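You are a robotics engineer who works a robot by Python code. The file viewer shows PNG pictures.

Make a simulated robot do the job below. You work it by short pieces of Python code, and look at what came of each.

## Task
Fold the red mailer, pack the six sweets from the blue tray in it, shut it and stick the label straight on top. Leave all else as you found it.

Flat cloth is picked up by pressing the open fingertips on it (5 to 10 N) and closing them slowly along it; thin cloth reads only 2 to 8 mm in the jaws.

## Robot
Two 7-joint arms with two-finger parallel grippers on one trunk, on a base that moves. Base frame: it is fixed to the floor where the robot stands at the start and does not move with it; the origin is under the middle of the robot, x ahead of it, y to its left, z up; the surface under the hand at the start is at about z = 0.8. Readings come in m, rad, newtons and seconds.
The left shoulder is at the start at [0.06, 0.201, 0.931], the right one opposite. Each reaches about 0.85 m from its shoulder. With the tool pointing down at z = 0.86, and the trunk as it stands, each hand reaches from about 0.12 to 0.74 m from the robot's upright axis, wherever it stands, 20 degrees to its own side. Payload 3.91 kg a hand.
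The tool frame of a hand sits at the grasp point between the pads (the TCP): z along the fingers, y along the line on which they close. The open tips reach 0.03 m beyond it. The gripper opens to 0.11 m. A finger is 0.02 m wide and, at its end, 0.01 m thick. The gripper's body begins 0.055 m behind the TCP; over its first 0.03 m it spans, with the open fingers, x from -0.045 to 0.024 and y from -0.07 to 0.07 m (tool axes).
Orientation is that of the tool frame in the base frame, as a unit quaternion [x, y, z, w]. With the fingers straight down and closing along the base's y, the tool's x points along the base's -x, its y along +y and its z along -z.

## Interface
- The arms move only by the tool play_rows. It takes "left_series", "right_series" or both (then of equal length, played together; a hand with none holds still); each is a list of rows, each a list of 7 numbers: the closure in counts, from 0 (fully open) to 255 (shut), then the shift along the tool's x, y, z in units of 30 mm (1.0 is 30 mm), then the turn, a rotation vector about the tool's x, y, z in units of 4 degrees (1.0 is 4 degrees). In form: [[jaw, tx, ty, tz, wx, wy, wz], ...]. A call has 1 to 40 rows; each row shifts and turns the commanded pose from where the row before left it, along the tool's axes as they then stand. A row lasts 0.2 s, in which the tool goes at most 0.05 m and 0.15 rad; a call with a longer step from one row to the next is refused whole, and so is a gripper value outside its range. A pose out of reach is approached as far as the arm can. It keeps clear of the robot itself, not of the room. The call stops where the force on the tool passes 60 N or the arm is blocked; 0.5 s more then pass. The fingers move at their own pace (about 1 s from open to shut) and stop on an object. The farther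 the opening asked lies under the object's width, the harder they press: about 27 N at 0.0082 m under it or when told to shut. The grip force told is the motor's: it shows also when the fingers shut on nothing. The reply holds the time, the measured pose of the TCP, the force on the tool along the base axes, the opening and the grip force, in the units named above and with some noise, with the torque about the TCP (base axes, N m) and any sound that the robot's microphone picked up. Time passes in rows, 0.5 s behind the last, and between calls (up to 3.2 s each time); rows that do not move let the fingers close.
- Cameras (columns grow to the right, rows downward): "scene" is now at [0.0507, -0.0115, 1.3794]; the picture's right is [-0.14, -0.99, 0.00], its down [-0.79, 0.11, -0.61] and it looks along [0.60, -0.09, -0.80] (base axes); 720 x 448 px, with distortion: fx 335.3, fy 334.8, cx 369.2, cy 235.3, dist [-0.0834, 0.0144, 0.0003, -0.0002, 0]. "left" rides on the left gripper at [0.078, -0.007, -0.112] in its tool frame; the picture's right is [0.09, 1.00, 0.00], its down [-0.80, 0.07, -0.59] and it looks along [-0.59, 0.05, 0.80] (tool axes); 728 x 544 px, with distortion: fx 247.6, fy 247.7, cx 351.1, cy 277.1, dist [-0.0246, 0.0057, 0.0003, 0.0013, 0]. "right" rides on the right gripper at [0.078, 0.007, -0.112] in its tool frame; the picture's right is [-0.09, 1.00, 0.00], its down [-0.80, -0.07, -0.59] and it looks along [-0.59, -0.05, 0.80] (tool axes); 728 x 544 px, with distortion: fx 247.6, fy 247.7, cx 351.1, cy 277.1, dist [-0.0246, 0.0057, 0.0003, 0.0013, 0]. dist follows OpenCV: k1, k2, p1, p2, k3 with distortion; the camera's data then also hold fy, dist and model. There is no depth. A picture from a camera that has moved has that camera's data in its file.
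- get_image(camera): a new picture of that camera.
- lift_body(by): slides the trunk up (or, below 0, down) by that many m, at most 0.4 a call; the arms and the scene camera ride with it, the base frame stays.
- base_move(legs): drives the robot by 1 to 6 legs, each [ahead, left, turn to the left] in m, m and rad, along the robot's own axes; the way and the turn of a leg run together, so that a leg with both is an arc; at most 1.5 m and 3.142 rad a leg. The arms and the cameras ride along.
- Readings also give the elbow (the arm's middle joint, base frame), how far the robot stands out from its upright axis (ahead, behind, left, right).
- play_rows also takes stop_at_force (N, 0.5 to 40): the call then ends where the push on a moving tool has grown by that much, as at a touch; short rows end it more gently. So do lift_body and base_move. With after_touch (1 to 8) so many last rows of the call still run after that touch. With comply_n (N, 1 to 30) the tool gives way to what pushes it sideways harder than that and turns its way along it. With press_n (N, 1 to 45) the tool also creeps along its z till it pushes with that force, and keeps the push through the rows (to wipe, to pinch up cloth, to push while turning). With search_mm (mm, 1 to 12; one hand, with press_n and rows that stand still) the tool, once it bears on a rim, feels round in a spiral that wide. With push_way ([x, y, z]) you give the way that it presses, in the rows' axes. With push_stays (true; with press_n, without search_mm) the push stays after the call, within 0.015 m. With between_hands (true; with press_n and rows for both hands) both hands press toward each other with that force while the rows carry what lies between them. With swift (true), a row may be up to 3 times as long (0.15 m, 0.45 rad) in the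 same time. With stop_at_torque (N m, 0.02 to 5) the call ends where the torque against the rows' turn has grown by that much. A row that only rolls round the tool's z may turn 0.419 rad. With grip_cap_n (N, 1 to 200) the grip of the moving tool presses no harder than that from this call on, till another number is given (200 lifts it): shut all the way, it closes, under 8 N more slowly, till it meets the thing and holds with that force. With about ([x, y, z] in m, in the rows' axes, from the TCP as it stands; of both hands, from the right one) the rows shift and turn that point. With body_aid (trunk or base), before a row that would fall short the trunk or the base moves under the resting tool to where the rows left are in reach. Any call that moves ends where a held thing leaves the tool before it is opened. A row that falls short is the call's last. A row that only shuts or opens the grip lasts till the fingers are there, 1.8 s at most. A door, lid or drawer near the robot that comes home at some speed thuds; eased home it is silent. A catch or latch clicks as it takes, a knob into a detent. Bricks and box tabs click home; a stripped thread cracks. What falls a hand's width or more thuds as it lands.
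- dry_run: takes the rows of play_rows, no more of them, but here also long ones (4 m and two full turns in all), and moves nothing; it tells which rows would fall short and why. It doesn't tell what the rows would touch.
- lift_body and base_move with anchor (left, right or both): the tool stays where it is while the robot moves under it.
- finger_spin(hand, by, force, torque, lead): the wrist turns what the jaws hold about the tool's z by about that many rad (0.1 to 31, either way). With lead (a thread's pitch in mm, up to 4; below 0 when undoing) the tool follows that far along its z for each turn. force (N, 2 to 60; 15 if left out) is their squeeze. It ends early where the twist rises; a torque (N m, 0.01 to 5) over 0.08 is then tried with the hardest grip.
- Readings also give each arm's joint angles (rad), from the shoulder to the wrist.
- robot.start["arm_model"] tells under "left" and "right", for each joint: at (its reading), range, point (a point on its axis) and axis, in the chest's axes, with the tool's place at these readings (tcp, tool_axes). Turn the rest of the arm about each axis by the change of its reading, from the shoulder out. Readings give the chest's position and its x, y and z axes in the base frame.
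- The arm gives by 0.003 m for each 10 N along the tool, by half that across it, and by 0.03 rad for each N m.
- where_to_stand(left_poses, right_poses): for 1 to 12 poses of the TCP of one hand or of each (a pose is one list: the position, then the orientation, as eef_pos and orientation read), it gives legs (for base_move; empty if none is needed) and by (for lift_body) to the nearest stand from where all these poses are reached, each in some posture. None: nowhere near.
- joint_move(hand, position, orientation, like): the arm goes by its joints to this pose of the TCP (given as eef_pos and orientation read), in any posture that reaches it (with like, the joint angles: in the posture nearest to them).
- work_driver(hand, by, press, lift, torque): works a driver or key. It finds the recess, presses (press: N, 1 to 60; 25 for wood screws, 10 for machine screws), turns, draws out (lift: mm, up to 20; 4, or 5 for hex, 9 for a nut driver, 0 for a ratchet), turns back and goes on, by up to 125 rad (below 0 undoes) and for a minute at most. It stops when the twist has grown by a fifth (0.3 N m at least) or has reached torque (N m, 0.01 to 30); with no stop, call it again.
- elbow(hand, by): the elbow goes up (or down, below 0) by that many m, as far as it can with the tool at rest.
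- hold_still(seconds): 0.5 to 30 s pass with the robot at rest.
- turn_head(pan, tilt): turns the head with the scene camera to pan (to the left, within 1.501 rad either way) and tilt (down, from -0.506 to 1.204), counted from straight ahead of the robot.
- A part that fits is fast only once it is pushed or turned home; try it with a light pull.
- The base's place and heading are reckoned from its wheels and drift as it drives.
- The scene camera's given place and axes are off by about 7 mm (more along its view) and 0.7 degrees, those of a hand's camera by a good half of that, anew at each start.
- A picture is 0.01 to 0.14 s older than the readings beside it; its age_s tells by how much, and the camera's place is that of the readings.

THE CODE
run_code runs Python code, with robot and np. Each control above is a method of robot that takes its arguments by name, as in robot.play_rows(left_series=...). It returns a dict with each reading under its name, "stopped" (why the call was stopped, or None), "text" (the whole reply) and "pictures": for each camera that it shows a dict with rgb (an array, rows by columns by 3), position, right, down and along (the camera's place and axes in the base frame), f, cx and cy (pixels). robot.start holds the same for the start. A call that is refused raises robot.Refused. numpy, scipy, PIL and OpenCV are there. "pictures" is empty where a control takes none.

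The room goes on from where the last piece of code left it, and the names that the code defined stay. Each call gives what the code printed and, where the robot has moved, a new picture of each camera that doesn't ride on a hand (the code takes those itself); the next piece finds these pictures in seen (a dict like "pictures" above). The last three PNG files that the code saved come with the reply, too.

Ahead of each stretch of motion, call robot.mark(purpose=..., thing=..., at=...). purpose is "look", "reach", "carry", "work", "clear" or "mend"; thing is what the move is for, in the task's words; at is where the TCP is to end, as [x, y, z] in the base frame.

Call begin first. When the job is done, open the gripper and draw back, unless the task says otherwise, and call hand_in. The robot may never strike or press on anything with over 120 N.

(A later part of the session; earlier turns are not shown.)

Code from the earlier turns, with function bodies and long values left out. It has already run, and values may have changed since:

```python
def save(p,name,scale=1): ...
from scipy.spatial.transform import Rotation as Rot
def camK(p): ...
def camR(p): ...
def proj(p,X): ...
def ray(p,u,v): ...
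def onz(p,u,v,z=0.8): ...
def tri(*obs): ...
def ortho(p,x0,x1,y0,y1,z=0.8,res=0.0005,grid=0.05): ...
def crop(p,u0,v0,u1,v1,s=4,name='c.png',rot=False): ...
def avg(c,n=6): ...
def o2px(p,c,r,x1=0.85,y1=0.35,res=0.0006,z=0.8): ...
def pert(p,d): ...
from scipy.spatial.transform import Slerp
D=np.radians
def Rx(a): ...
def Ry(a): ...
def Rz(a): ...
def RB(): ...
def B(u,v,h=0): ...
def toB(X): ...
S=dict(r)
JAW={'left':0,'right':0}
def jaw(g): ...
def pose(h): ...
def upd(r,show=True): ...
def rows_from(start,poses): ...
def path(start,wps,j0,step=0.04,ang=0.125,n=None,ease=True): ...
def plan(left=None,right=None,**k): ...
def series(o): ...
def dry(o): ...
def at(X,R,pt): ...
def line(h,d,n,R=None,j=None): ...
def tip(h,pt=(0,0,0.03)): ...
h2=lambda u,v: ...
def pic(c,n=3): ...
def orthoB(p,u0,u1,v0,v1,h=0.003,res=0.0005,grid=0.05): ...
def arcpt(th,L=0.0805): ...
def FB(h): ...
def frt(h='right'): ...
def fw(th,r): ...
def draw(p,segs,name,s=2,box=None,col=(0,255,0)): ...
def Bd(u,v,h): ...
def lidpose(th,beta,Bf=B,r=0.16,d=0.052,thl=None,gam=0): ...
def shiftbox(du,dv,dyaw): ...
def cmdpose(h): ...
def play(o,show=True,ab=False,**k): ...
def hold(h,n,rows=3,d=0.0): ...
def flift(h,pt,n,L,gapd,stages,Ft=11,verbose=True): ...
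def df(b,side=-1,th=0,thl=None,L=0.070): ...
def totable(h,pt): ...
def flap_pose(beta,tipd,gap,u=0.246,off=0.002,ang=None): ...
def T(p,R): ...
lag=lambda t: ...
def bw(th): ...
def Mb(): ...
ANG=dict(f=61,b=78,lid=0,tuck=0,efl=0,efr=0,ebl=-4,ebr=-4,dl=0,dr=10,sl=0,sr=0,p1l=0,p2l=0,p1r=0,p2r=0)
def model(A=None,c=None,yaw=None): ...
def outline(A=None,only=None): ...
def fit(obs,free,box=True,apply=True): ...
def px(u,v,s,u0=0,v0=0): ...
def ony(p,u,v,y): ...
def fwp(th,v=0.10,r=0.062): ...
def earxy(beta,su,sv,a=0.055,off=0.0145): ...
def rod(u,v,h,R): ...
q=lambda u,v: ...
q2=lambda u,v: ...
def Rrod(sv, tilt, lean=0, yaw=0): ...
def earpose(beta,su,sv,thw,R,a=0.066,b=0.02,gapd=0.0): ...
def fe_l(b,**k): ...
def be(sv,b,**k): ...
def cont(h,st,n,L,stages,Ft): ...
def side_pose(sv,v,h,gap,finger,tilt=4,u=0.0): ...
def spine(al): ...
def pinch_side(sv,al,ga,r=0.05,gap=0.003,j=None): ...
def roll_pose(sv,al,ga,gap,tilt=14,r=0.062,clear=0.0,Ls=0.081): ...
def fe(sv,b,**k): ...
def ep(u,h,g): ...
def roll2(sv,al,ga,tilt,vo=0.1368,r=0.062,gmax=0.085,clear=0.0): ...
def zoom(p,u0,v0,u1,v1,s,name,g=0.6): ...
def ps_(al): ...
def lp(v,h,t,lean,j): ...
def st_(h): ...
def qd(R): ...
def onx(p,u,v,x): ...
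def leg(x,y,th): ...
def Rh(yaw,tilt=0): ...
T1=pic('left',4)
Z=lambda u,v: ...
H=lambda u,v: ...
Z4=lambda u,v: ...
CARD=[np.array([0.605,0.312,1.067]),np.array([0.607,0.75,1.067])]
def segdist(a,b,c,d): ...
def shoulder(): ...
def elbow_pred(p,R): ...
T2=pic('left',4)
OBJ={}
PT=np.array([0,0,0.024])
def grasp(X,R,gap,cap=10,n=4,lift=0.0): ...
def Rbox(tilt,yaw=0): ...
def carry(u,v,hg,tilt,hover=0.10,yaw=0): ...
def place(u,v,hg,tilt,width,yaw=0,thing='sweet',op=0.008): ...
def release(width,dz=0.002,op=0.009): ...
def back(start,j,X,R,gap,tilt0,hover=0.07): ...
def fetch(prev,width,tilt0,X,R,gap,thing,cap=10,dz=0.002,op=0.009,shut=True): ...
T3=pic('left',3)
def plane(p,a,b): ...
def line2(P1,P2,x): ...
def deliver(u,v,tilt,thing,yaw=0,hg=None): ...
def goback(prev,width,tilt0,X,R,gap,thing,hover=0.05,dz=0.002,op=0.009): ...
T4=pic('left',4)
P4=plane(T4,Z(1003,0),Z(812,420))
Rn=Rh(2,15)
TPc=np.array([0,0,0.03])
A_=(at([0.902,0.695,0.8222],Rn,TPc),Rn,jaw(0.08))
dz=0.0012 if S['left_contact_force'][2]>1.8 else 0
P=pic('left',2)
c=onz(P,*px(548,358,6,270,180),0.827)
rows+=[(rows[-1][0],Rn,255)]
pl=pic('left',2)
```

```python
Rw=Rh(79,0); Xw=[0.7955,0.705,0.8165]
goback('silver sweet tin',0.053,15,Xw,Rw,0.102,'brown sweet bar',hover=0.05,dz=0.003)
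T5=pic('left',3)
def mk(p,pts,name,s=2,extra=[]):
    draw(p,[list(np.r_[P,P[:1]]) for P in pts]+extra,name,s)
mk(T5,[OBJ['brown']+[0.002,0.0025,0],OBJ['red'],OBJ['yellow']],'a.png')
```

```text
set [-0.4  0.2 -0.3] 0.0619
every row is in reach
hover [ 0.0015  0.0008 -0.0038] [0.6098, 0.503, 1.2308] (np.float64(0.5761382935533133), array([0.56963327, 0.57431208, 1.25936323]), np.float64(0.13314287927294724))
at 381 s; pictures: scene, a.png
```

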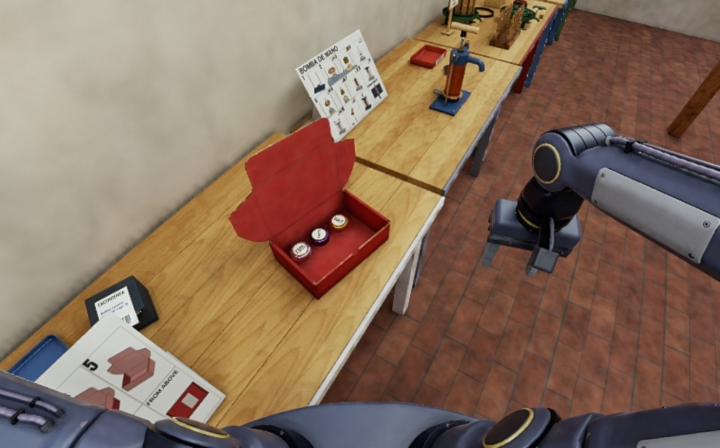

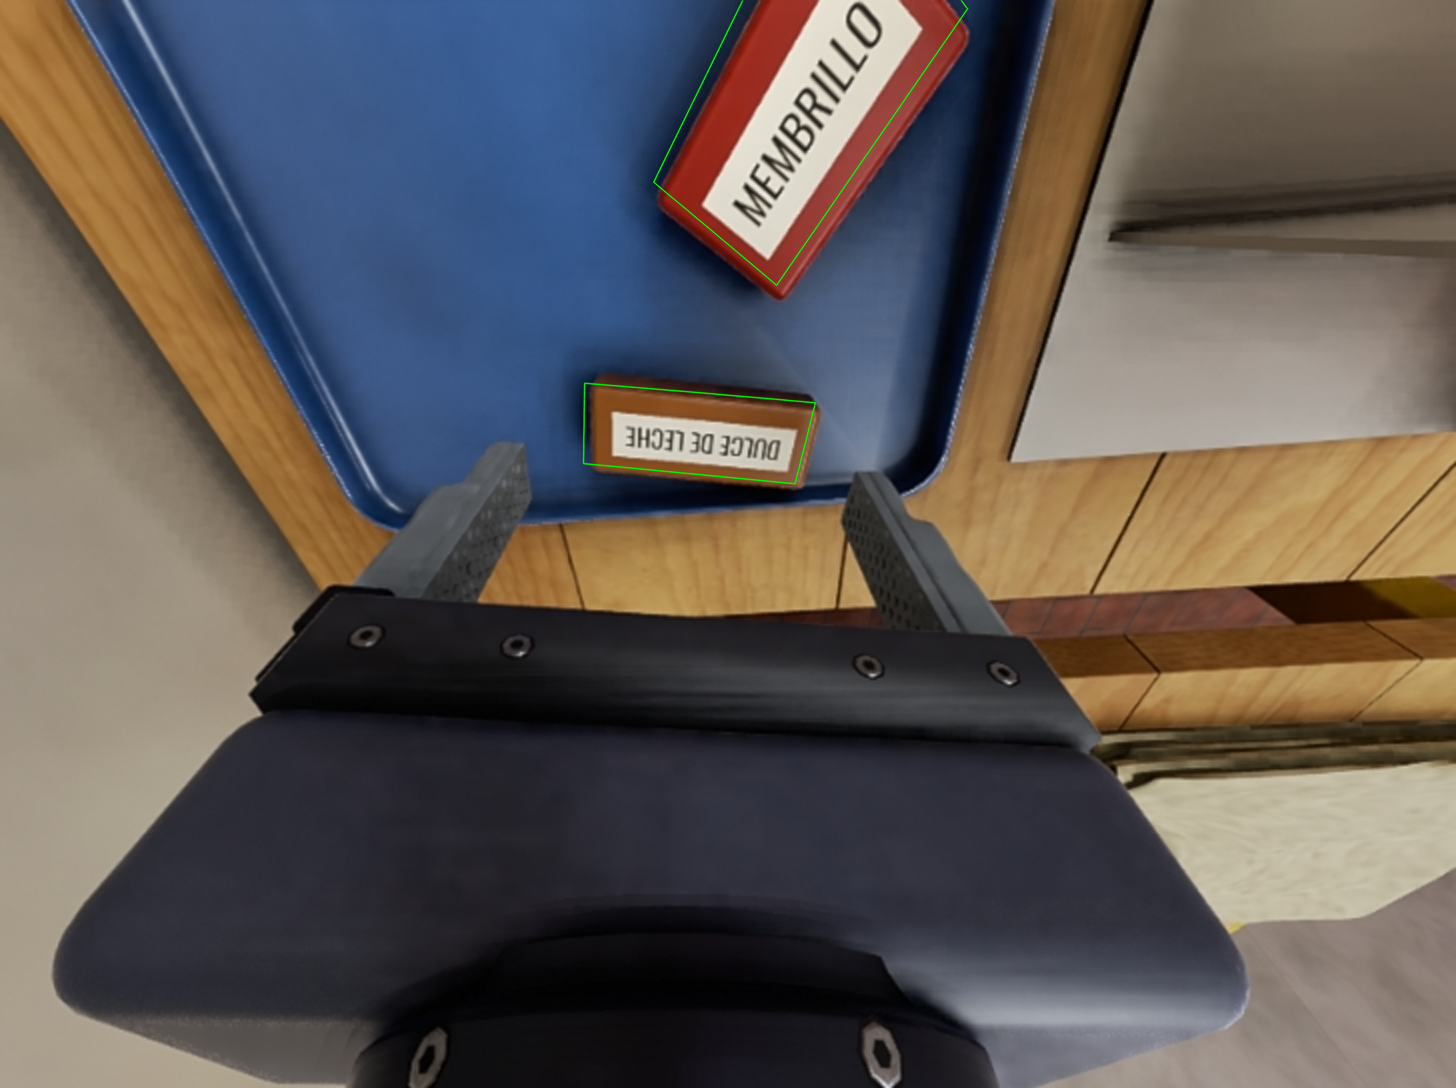

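```python
c=np.mean([onz(T5,*Z(*a),0.8245) for a in [(613,411),(797,430),(785,472),(612,456)]],0); print(c)
RED=np.array([onz(T5,*Z(*a),0.8285) for a in [(703,206),(768,259),(922,27)]]); print(RED,(RED[0]+RED[2])/2)
robot.mark(purpose='reach',thing='brown sweet bar',at=list(at([c[0],c[1],0.8165],Rw,PT)))
grasp([c[0],c[1],0.8165],Rw,0.098,cap=12,n=3)
if 0.075<S['left_finger_gap']<0.088:
    deliver(-0.048,0.001,0,'brown sweet bar')
pl=pic('left',2); save(pl,'b.png',1.5)
```

```text
[0.79340706 0.7086307  0.8245    ]
[[0.78575422 0.63611763 0.8285    ]
 [0.76792323 0.65110242 0.8285    ]
 [0.72956456 0.6058472  0.8285    ]] [0.75765939 0.62098242 0.8285    ]
grasp [ 0.0006 -0.0006 -0.0007] 0.0844 10.6 [0.5, -0.2, 0.5]
down [-0.0002 -0.001   0.0006] [ 0.2 -0.9  1.1] 0.0844
at 392 s; pictures: scene, a.png, b.png
```

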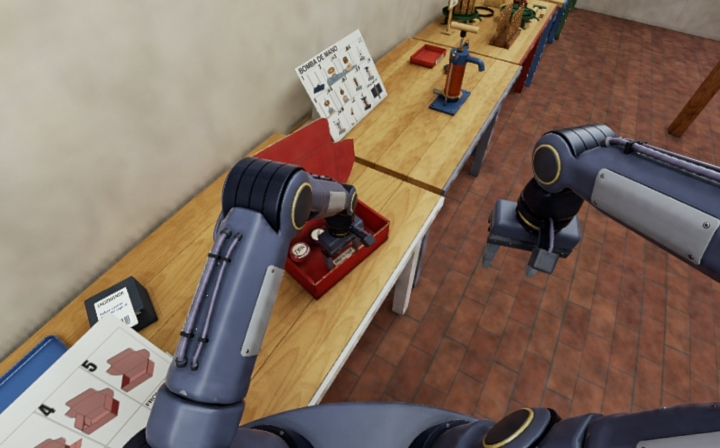

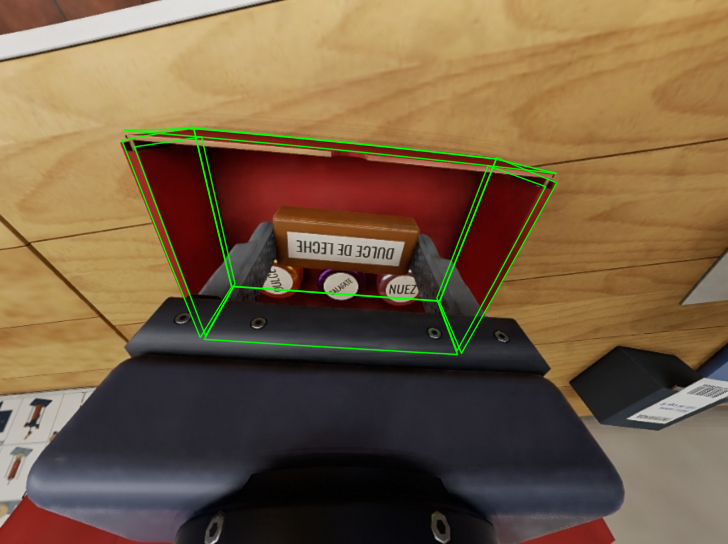

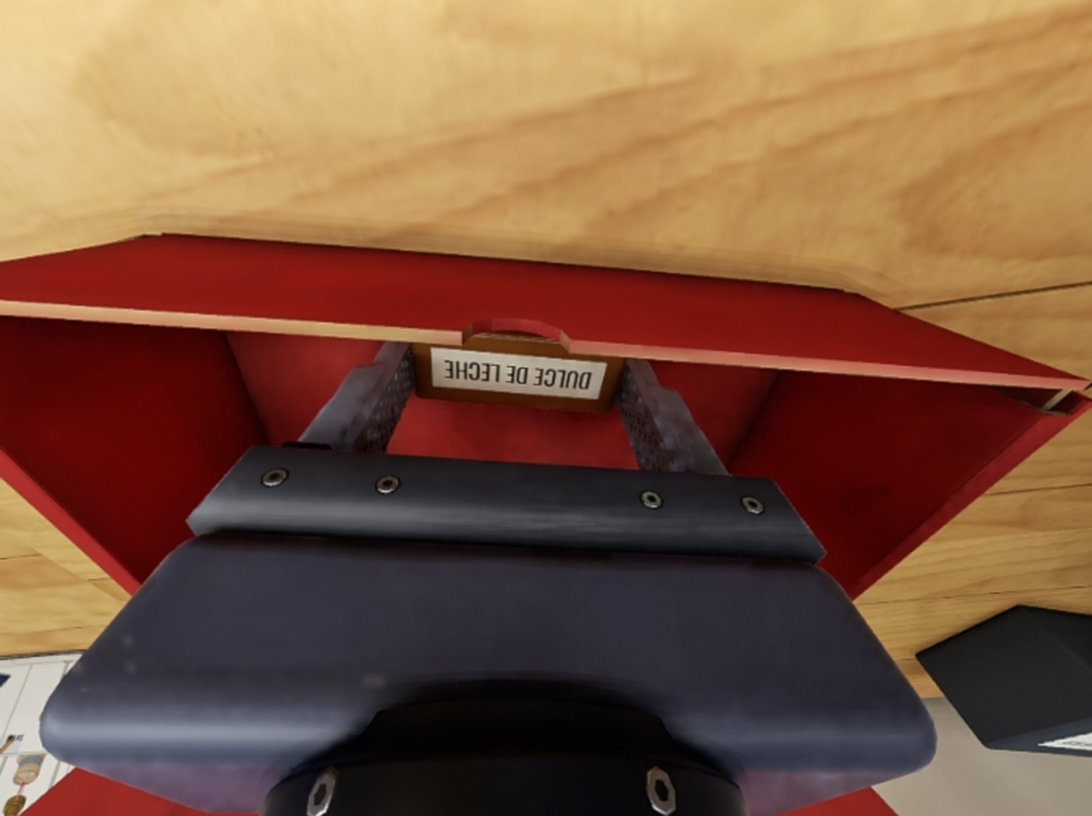

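```python
def release(width,dz=0.002,op=0.009,dv=[0.0]):
    p,R=pose('left'); j=jaw(width+op); q=p-[0,0,dz]+RB()@[0,dv[0],0]; dv[0]=0.0
    return [(q,R,255),(q,R,j),(q,R,j)]
release.__defaults__[2][0]=-0.003
Rr_=Rh(50,0); Xr=np.array([0.7577,0.621,0.817])+0.006*np.array([np.cos(D(50)),np.sin(D(50)),0])
goback('brown sweet bar',0.085,0,Xr,Rr_,0.07,'red sweet box',hover=0.055,dz=0.0)
p,R=pose('left'); E=np.array(S['left_elbow']); print('clear now',segdist(E,p-0.205*R[:,2],*CARD),'at grasp',segdist(E+[0.005,0,-0.04],p-0.205*R[:,2]-[0,0,0.055],*CARD))
T6=pic('left',3); mk(T6,[OBJ['red']+[-0.0015,0.0045,0],OBJ['yellow']],'a.png')
```

```text
set [-0.6  1.1  0. ] 0.0936
every row is in reach
hover [ 0.0027 -0.0014 -0.0025] [0.5904, 0.4545, 1.2976] (np.float64(0.508709710447789), array([0.55796645, 0.53297177, 1.31445613]), np.float64(0.13565214476360604))
clear now 0.13943660752533987 at grasp 0.10938129624441302
at 399 s; pictures: scene, a.png
```

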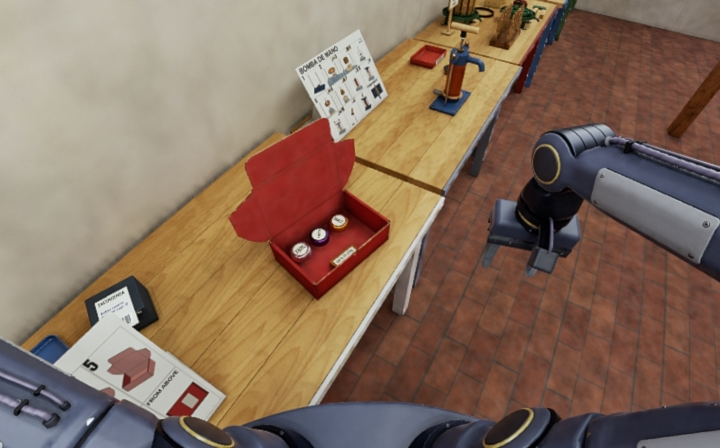

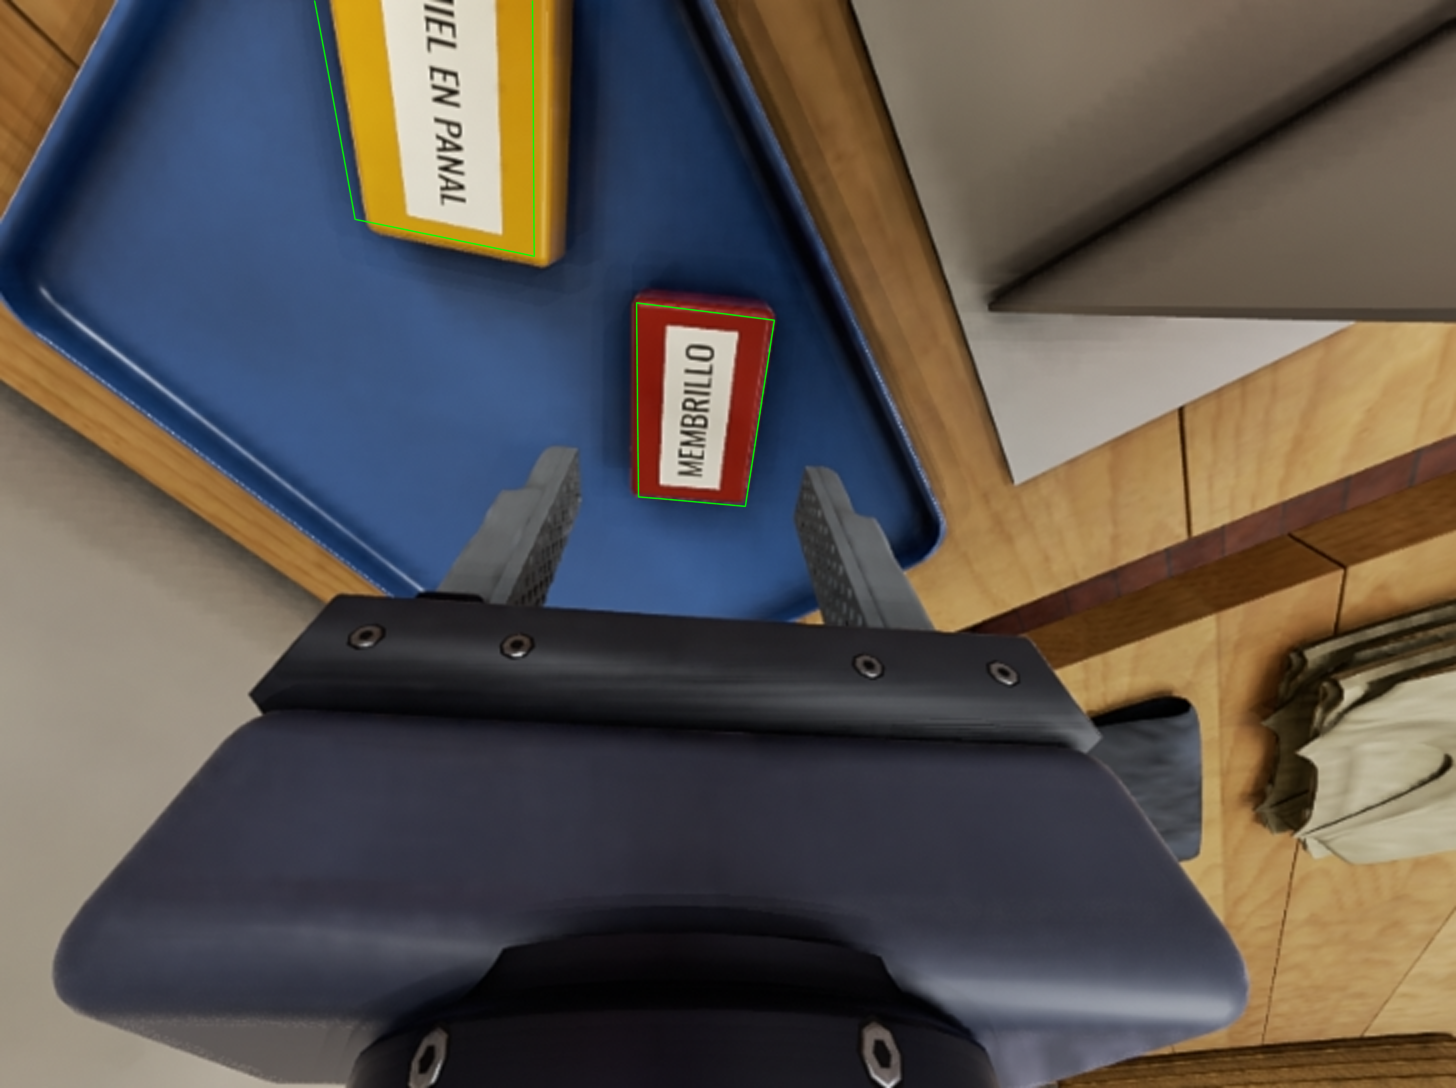

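```python
c=np.mean([onz(T6,*Z(*a),0.8285) for a in [(666,325),(738,332),(719,491),(659,486)]],0); print(c)
YL=np.array([onz(T6,*Z(*a),0.833) for a in [(407,215),(503,236)]]); print(YL, 'T1:',[onz(T1,*Z4(*a),0.833).round(4) for a in [(312,568),(395,521)]])
X=np.array([c[0],c[1],0.817])+0.006*np.array([np.cos(D(50)),np.sin(D(50)),0])
robot.mark(purpose='reach',thing='red sweet box',at=list(at(X,Rr_,PT)))
grasp(X,Rr_,0.064,cap=12,n=3)
w,pe,Rb=carry(-0.014,-0.0755,0.015,0); t=robot.dry_run(**series({'left':plan(left=w,step=0.045)['left']+[(pe,Rb,255)]}))['text']; print(t)
if 0.04<S['left_finger_gap']<0.052 and 'every row' in t:
    deliver(-0.014,-0.0755,0,'red sweet box')
pl=pic('left',2); save(pl,'b.png',1.5)
```

```text
[0.7585374  0.61978397 0.8285    ]
[[0.79008319 0.52038399 0.833     ]
 [0.77130926 0.54055721 0.833     ]] T1: [array([0.7909, 0.5168, 0.833 ]), array([0.773, 0.537, 0.833])]
grasp [-0.0011 -0.0008 -0.0012] 0.0479 10.8 [0.6, -0.1, 0.5]
every row is in reach
down [-0.0006  0.0013  0.0019] [ 0.3  0.1 -1.6] 0.0479
at 410 s; pictures: scene, a.png, b.png
```

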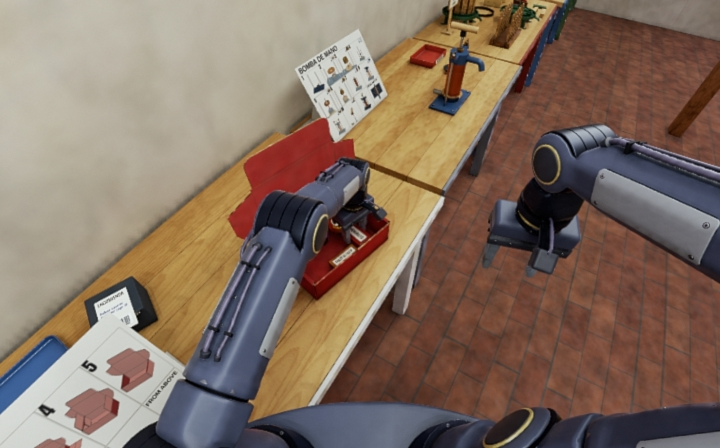

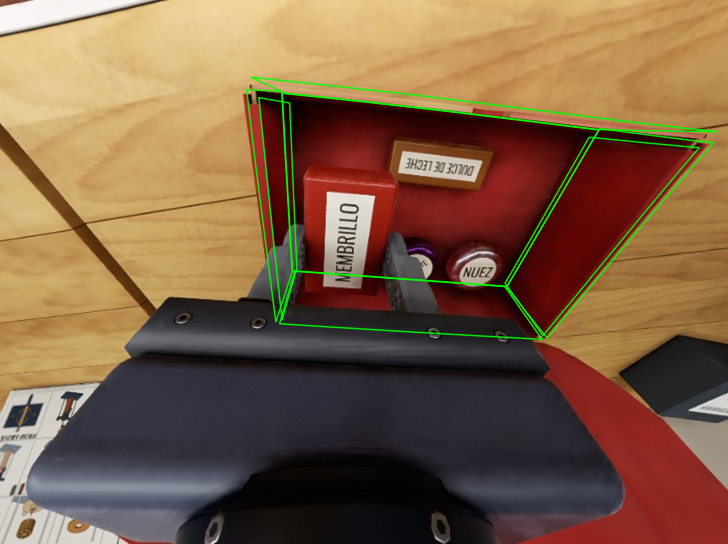

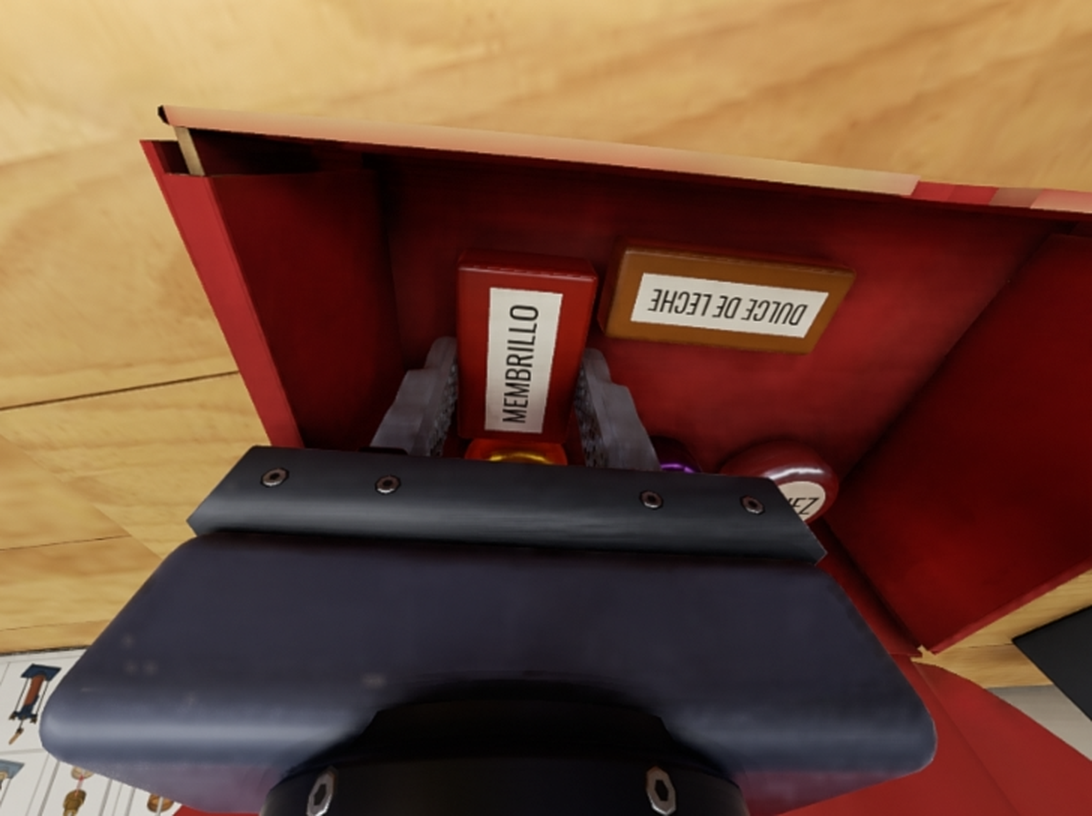

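```python
for a in [(857,270),(812,353)]: print('bar left end',toB(onz(pl,*px(*a,1.5),0.823)).round(4))
Ry_=Rh(44,0); Xy=np.array([0.7605,0.5115,0.8175])+0.005*np.array([np.cos(D(44)),np.sin(D(44)),0])
goback('red sweet box',0.048,0,Xy,Ry_,0.078,'yellow sweet box',hover=0.06,dz=0.0025,op=0.008)
p,R=pose('left'); E=np.array(S['left_elbow']); print('clear now',segdist(E,p-0.205*R[:,2],*CARD),'at grasp',segdist(E+[0.005,0,-0.04],p-0.205*R[:,2]-[0,0,0.06],*CARD))
T7=pic('left',3); mk(T7,[OBJ['yellow']+[-0.001,0.0035,0]],'a.png')
```

```text
bar left end [-0.0656  0.039   0.023 ]
bar left end [-0.0344  0.0403  0.023 ]
set [ 0.7 -0.3  0.1] 0.0554
every row is in reach
hover [-0.0013  0.0005 -0.0058] [0.5735, 0.4033, 1.3255] (np.float64(0.475346591097643), array([0.56175941, 0.47330992, 1.33475947]), np.float64(0.14151667132498952))
clear now 0.14235036672654955 at grasp 0.11013375531626805
at 417 s; pictures: scene, a.png
```

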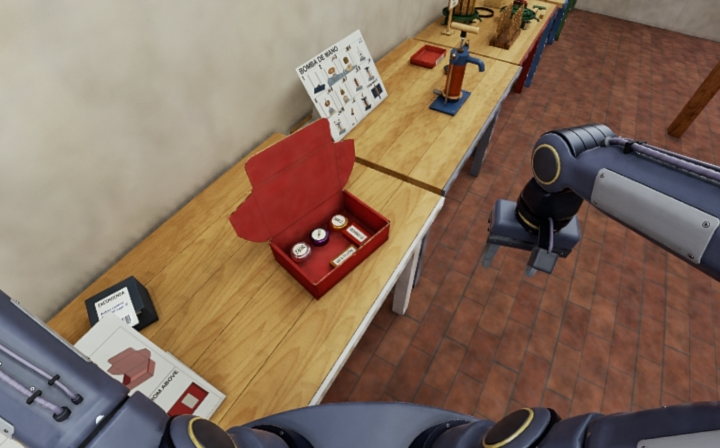

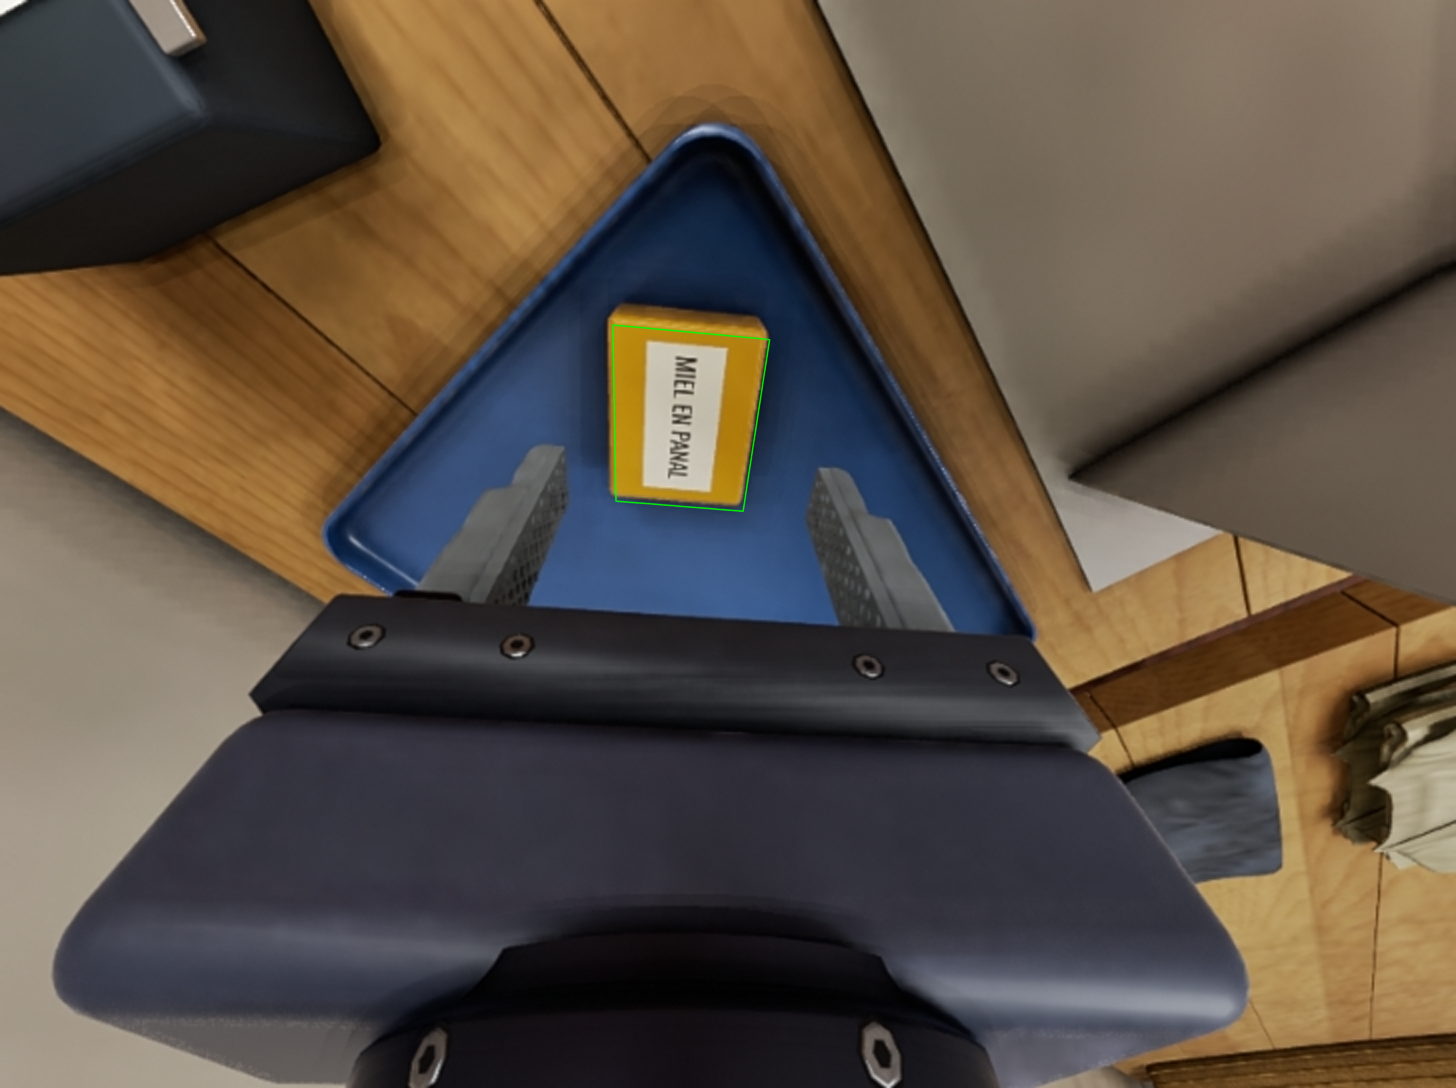

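```python
c=np.mean([onz(T7,*Z(*a),0.833) for a in [(646,341),(727,348),(710,492),(643,485)]],0); print(c)
X=np.array([c[0],c[1],0.8175])+0.005*np.array([np.cos(D(44)),np.sin(D(44)),0])
robot.mark(purpose='reach',thing='yellow sweet box',at=list(at(X,Ry_,PT)))
grasp(X,Ry_,0.072,cap=12,n=3)
if 0.047<S['left_finger_gap']<0.058:
    deliver(-0.013,0.0735,0,'yellow sweet box')
pl=pic('left',2); save(pl,'b.png',1.5)
```

```text
[0.76022238 0.50916465 0.833     ]
grasp [-0.0006 -0.0009  0.0003] 0.0546 10.8 [0.0, -0.3, 0.1]
down [0.0005 0.0006 0.0007] [ 0.3 -0.1  2.9] 0.0546
at 427 s; pictures: scene, a.png, b.png
```

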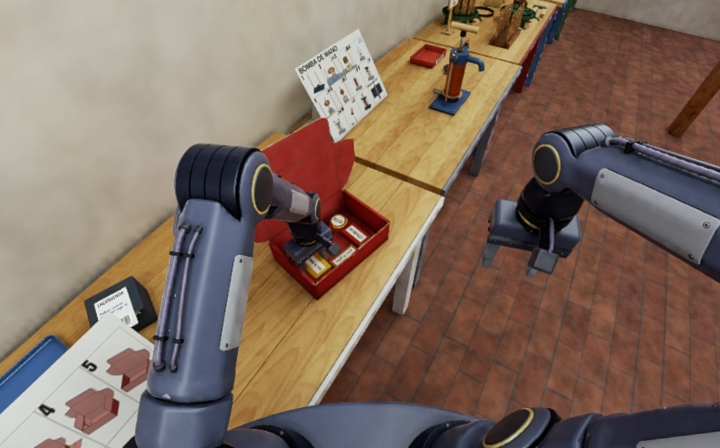

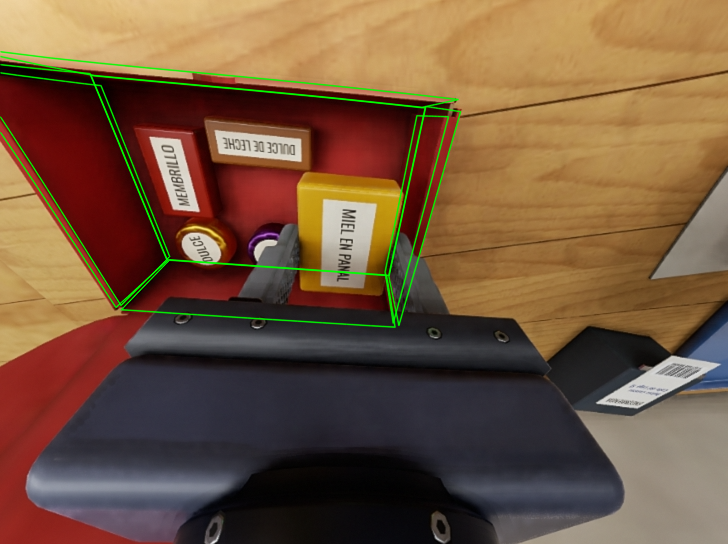

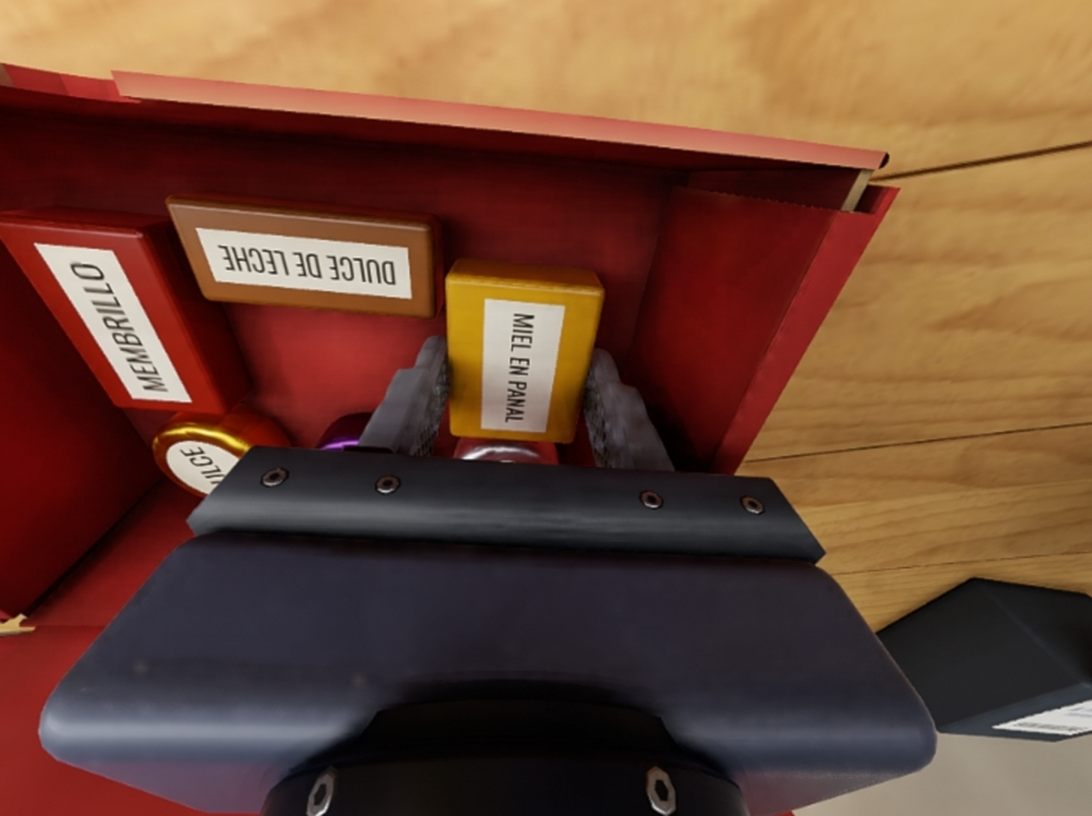

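```python
ps=pic('scene',3)
U_,V_,Z_=np.eye(3)
def lidframe(th,b=87):
    H=np.array([0.086+0.0805*np.cos(D(b)),0,0.0015+0.0805*np.sin(D(b))])
    return H,np.array([np.cos(D(th)),0,np.sin(D(th))]),np.array([-np.sin(D(th)),0,np.cos(D(th))])
def toolR(x,z): return RB()@np.stack([x,np.cross(z,x),z],1)
def tuckpose(th,psi,t=45,r=0.054,v=0.094,b=87,back=0.0):
    H,es,en=lidframe(th,b); er=np.cos(D(psi))*es+np.sin(D(psi))*en
    z=-(np.cos(D(t))*er+np.sin(D(t))*V_); x=np.cos(D(t))*V_-np.sin(D(t))*er; R=toolR(x,z)
    return at(B(*(H+0.168*es+r*er+v*V_-back*z)),R,[0,0,0.03]),R
def dustpose(sv,th,be,t=30,s=0.131,d=0.052,b=87,back=0.0):
    H,es,en=lidframe(th,b); ed=sv*np.cos(D(be))*V_+np.sin(D(be))*en
    z=-(np.cos(D(t))*es+np.sin(D(t))*ed); x=np.cos(D(t))*ed-np.sin(D(t))*es; R=toolR(x,z)
    return at(B(*(H+s*es+sv*0.1215*V_+d*ed-back*z)),R,[0,0,0.03]),R
ANG.update(f=86.5,b=87,lid=-3,tuck=0,dl=0,dr=-3)
draw(ps,outline(None,['lid','tuck','dl','dr']),'a.png',6,(220,105,370,260))
def q7(pR): return list(pR[0])+qd(pR[1])
Lp=[q7(dustpose(1,*a)) for a in [(84,0),(90,45),(100,92),(133,92)]]; Rp_=[q7(dustpose(-1,*a)) for a in [(84,0),(90,45),(100,92),(133,92)]]
print(robot.where_to_stand(left_poses=Lp,right_poses=Rp_)['text'])
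```

```text
legs: [[0.45, -0.075, 0.0], [0.0, 0.0, 0.524]]
by: -0.3
at 427 s; pictures: scene, a.png
```

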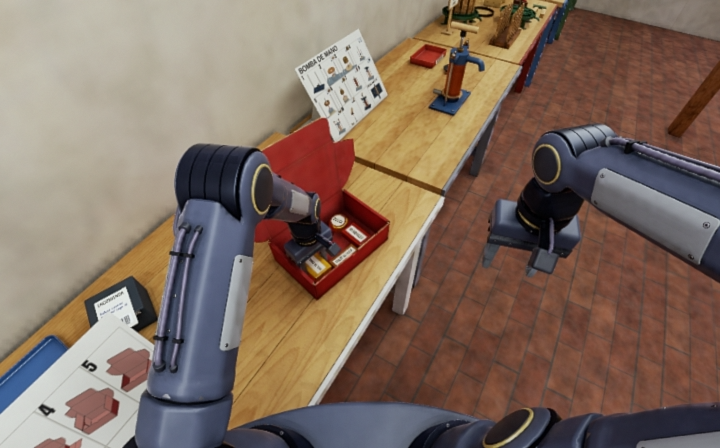

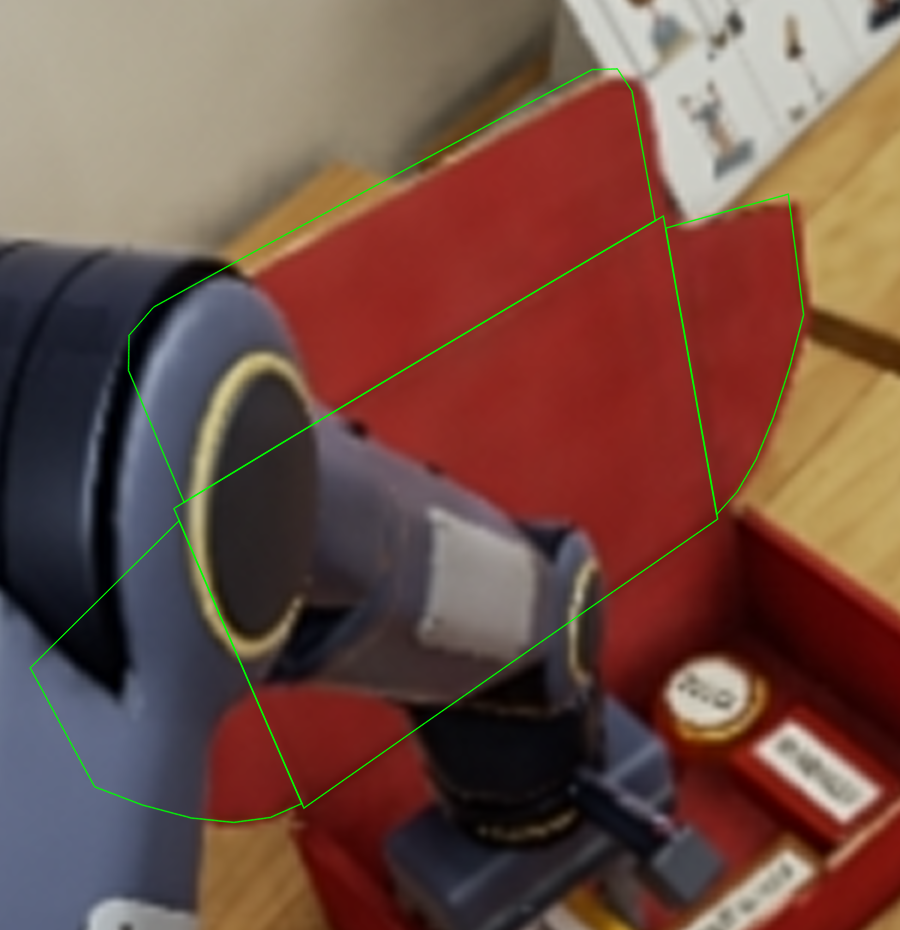

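```python
TH=85.5
rel=release(0.055,0.0,0.007)
p,R=rel[-1][:2]; j=rel[-1][2]
pa,Ra=tuckpose(TH,0,back=0.042); pb,_=tuckpose(TH,0,back=0.058)
sl=Slerp([0,1],Rot.from_matrix(np.array([R,Ra])))
w=[(p+[0,0,0.05],R,j),(p+[0,0,0.11],R,j),(B(-0.02,0.13,0.27),sl(0.55).as_matrix(),jaw(0.05)),(pb-RB()[:,0]*0.07,sl(0.95).as_matrix(),jaw(0.045)),(pa,Ra,jaw(0.045))]
rows=path((p,R),w,j,step=0.04); print(len(rows))
fold=[(*tuckpose(TH,a),255) for a in list(range(0,109,6))]
t=robot.dry_run(**series({'left':rel+rows}))['text']; print(t)
t2=robot.dry_run(**series({'left':rows[2::2]+[rows[-1]]+fold}))['text']; print(t2)
if 'every row' in t and 'every row' in t2:
    robot.mark(purpose='clear',thing='yellow sweet box',at=list(p+[0,0,0.11]))
    play({'left':rel},show=False)
    robot.mark(purpose='reach',thing='tuck flap of the lid',at=list(tuckpose(TH,0)[0]))
    play({'left':rows},grip_cap_n=200); print(S['left_elbow'],S['left_joint angles'])
    pl=pic('left',3); ps=pic('scene',3); ANG['lid']=TH-87
    draw(pl,outline(None,['lid','tuck','dl','dr','b','f','sl']),'a.png',2); draw(ps,outline(None,['lid','tuck','dl','dr','f','sl','sr']),'b.png',5,(210,90,410,310))
```

```text
20
every row is in reach
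every row is in reach
t 433.6 stopped: None
  left p [ 0.6111 -0.0079  1.1531] box [0.112  0.1451 0.3531] z [-0.058 -0.707 -0.705] y [ 0.997  0.001 -0.082] F [-0.3, -0.4, -0.7] T [0.0, -0.01, 0.02] gap 0.0449 0.0
  right p [ 0.0556 -0.0504  1.1354] box [-0.4106 -0.048   0.3354] z [ 0.017 -0.037 -0.999] y [ 0.869  0.496 -0.004] F [0.1, 0.9, -0.4] T [0.01, 0.0, -0.01] gap 0.0601 0.1
  >> left joints allow a turn about the tool's z of: [2.618, -4.538]
[0.5003, 0.3755, 1.4009] [0.37, 0.44, 0.192, 1.426, 0.375, 0.897, -1.244]
at 434 s; pictures: scene, a.png, b.png
```

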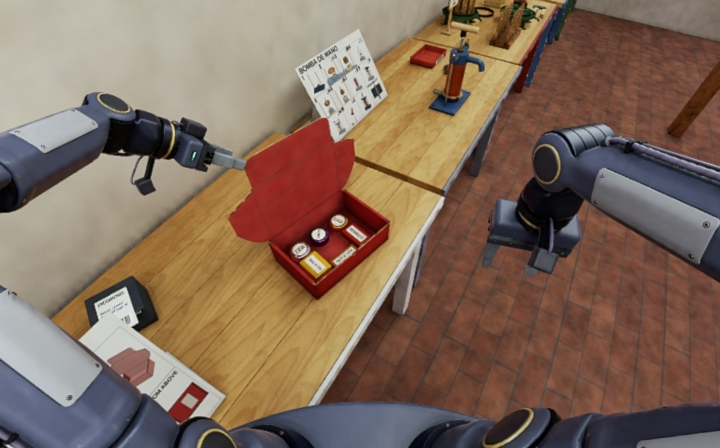

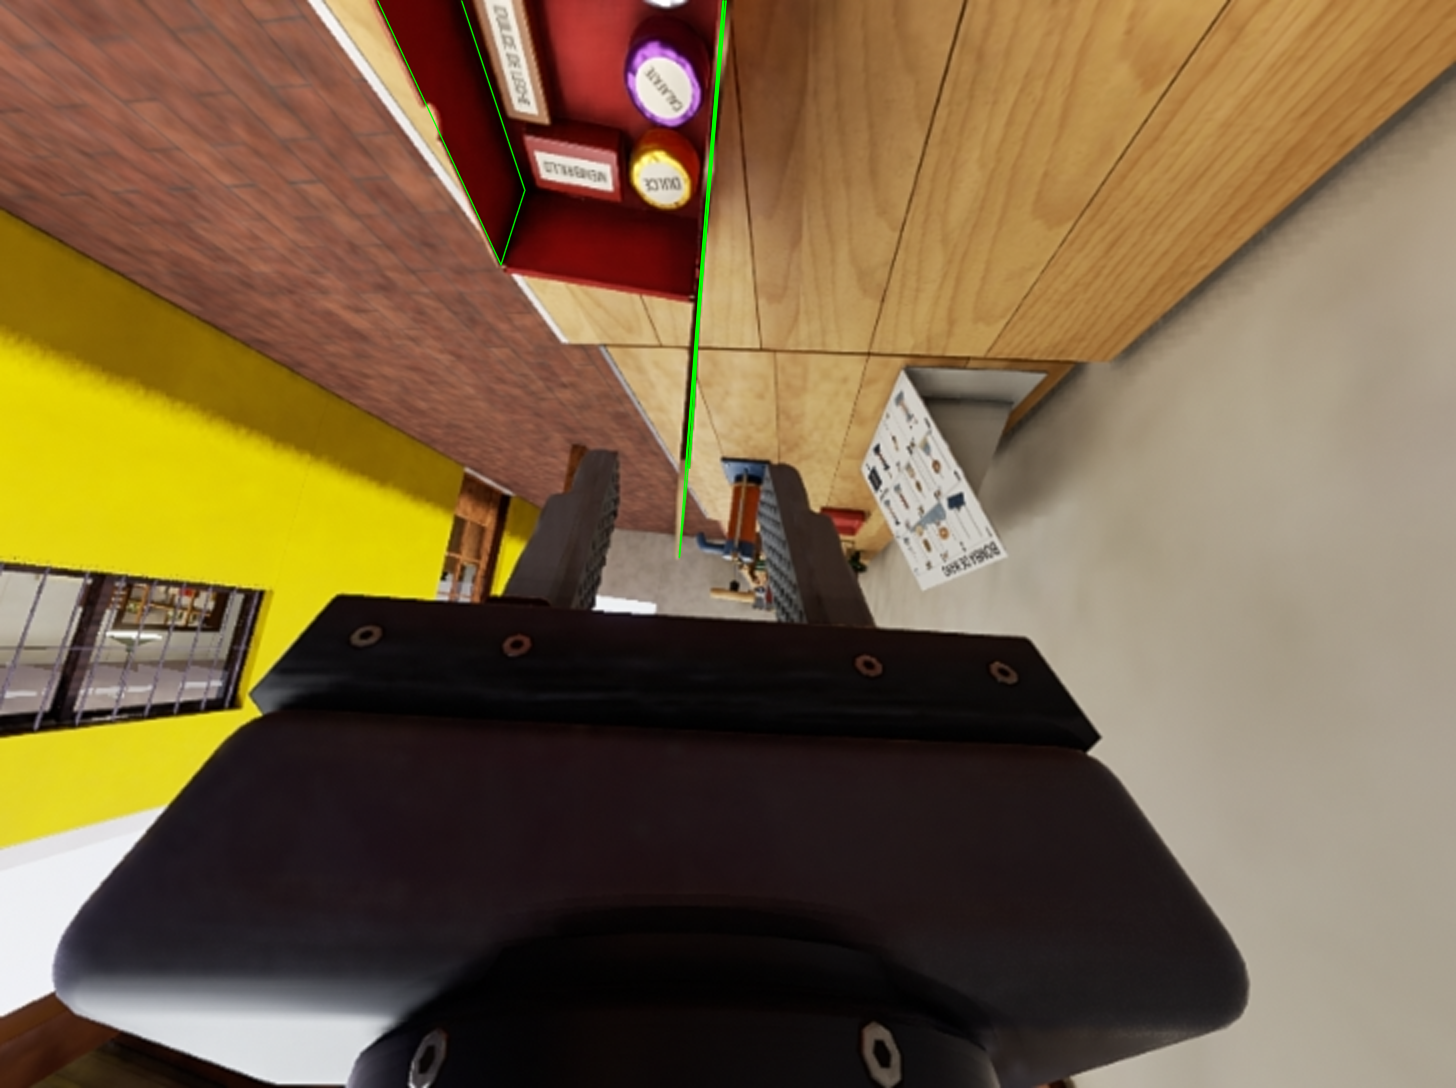

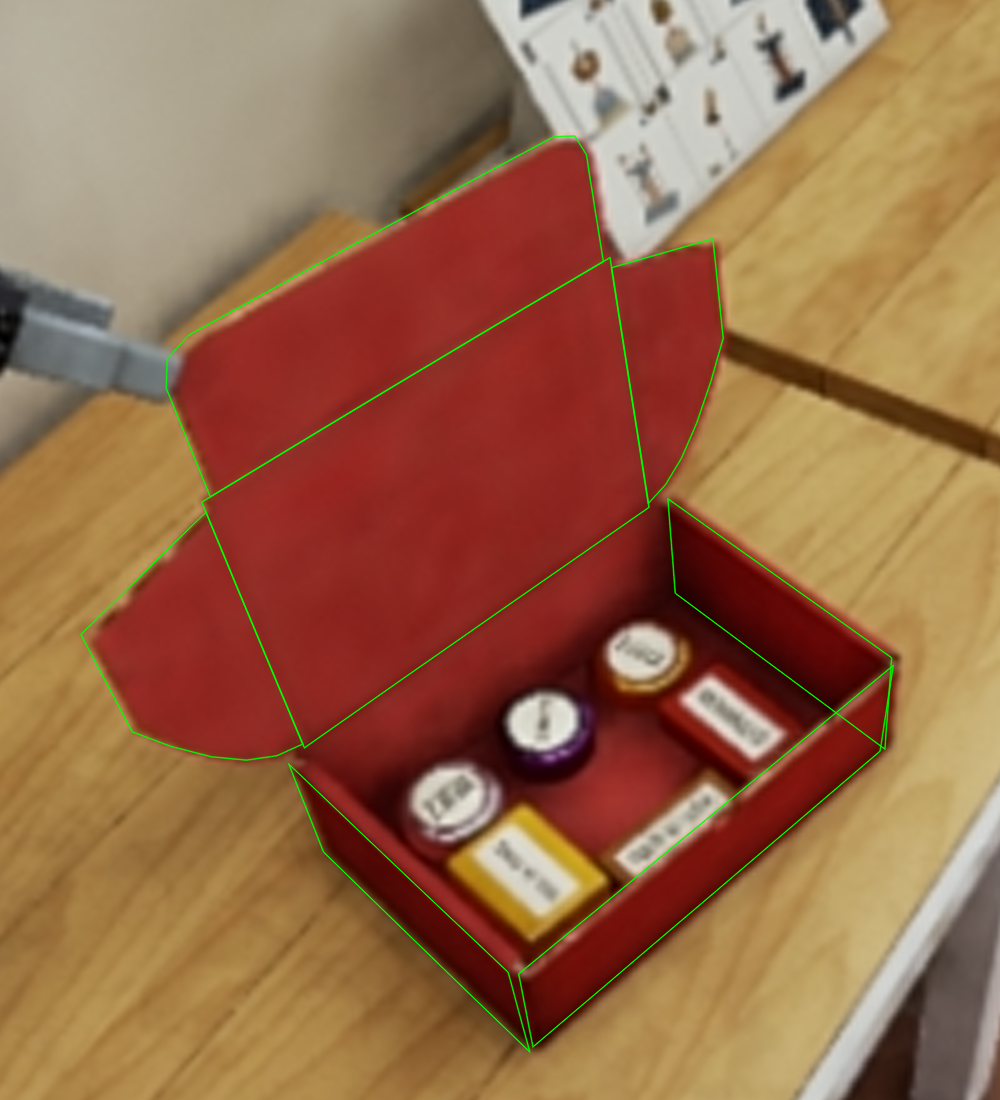

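```python
pe,Re=tuckpose(TH,0)
rows=path(pose('left'),[(pe,Re,jaw(0.018))],JAW['left'],n=4)+[(pe,Re,255)]
play({'left':rows},show=False); print(S['left_finger_gap'],FB('left').round(1),(toB(pose('left')[0])-toB(pe)).round(4))
robot.mark(purpose='work',thing='tuck flap of the lid',at=list(tuckpose(TH,108)[0]))
e=pose('left')[0]-pe
def tk(a,th=None): 
    p,R=tuckpose(TH if th is None else th,a); return p+[0,0,e[2]-0.0004],R,255
play({'left':[tk(a) for a in (3,9,16,24,32,40,47,52)]},show=False); print(FB('left').round(1),(RB().T@S['left_wrist_torque']).round(2))
ps=pic('scene',2); draw(ps,outline(dict(tuck=52),['lid','tuck','dl','dr','f','sl','sr']),'b.png',5,(210,90,410,310))
```

```text
0.0022 [ 0.4 -0.3  0.4] [ 0.0004 -0.0002  0.0011]
[-1.3 -1.5  3.5] [-0.06  0.12  0.09]
at 437 s; pictures: scene, b.png
```

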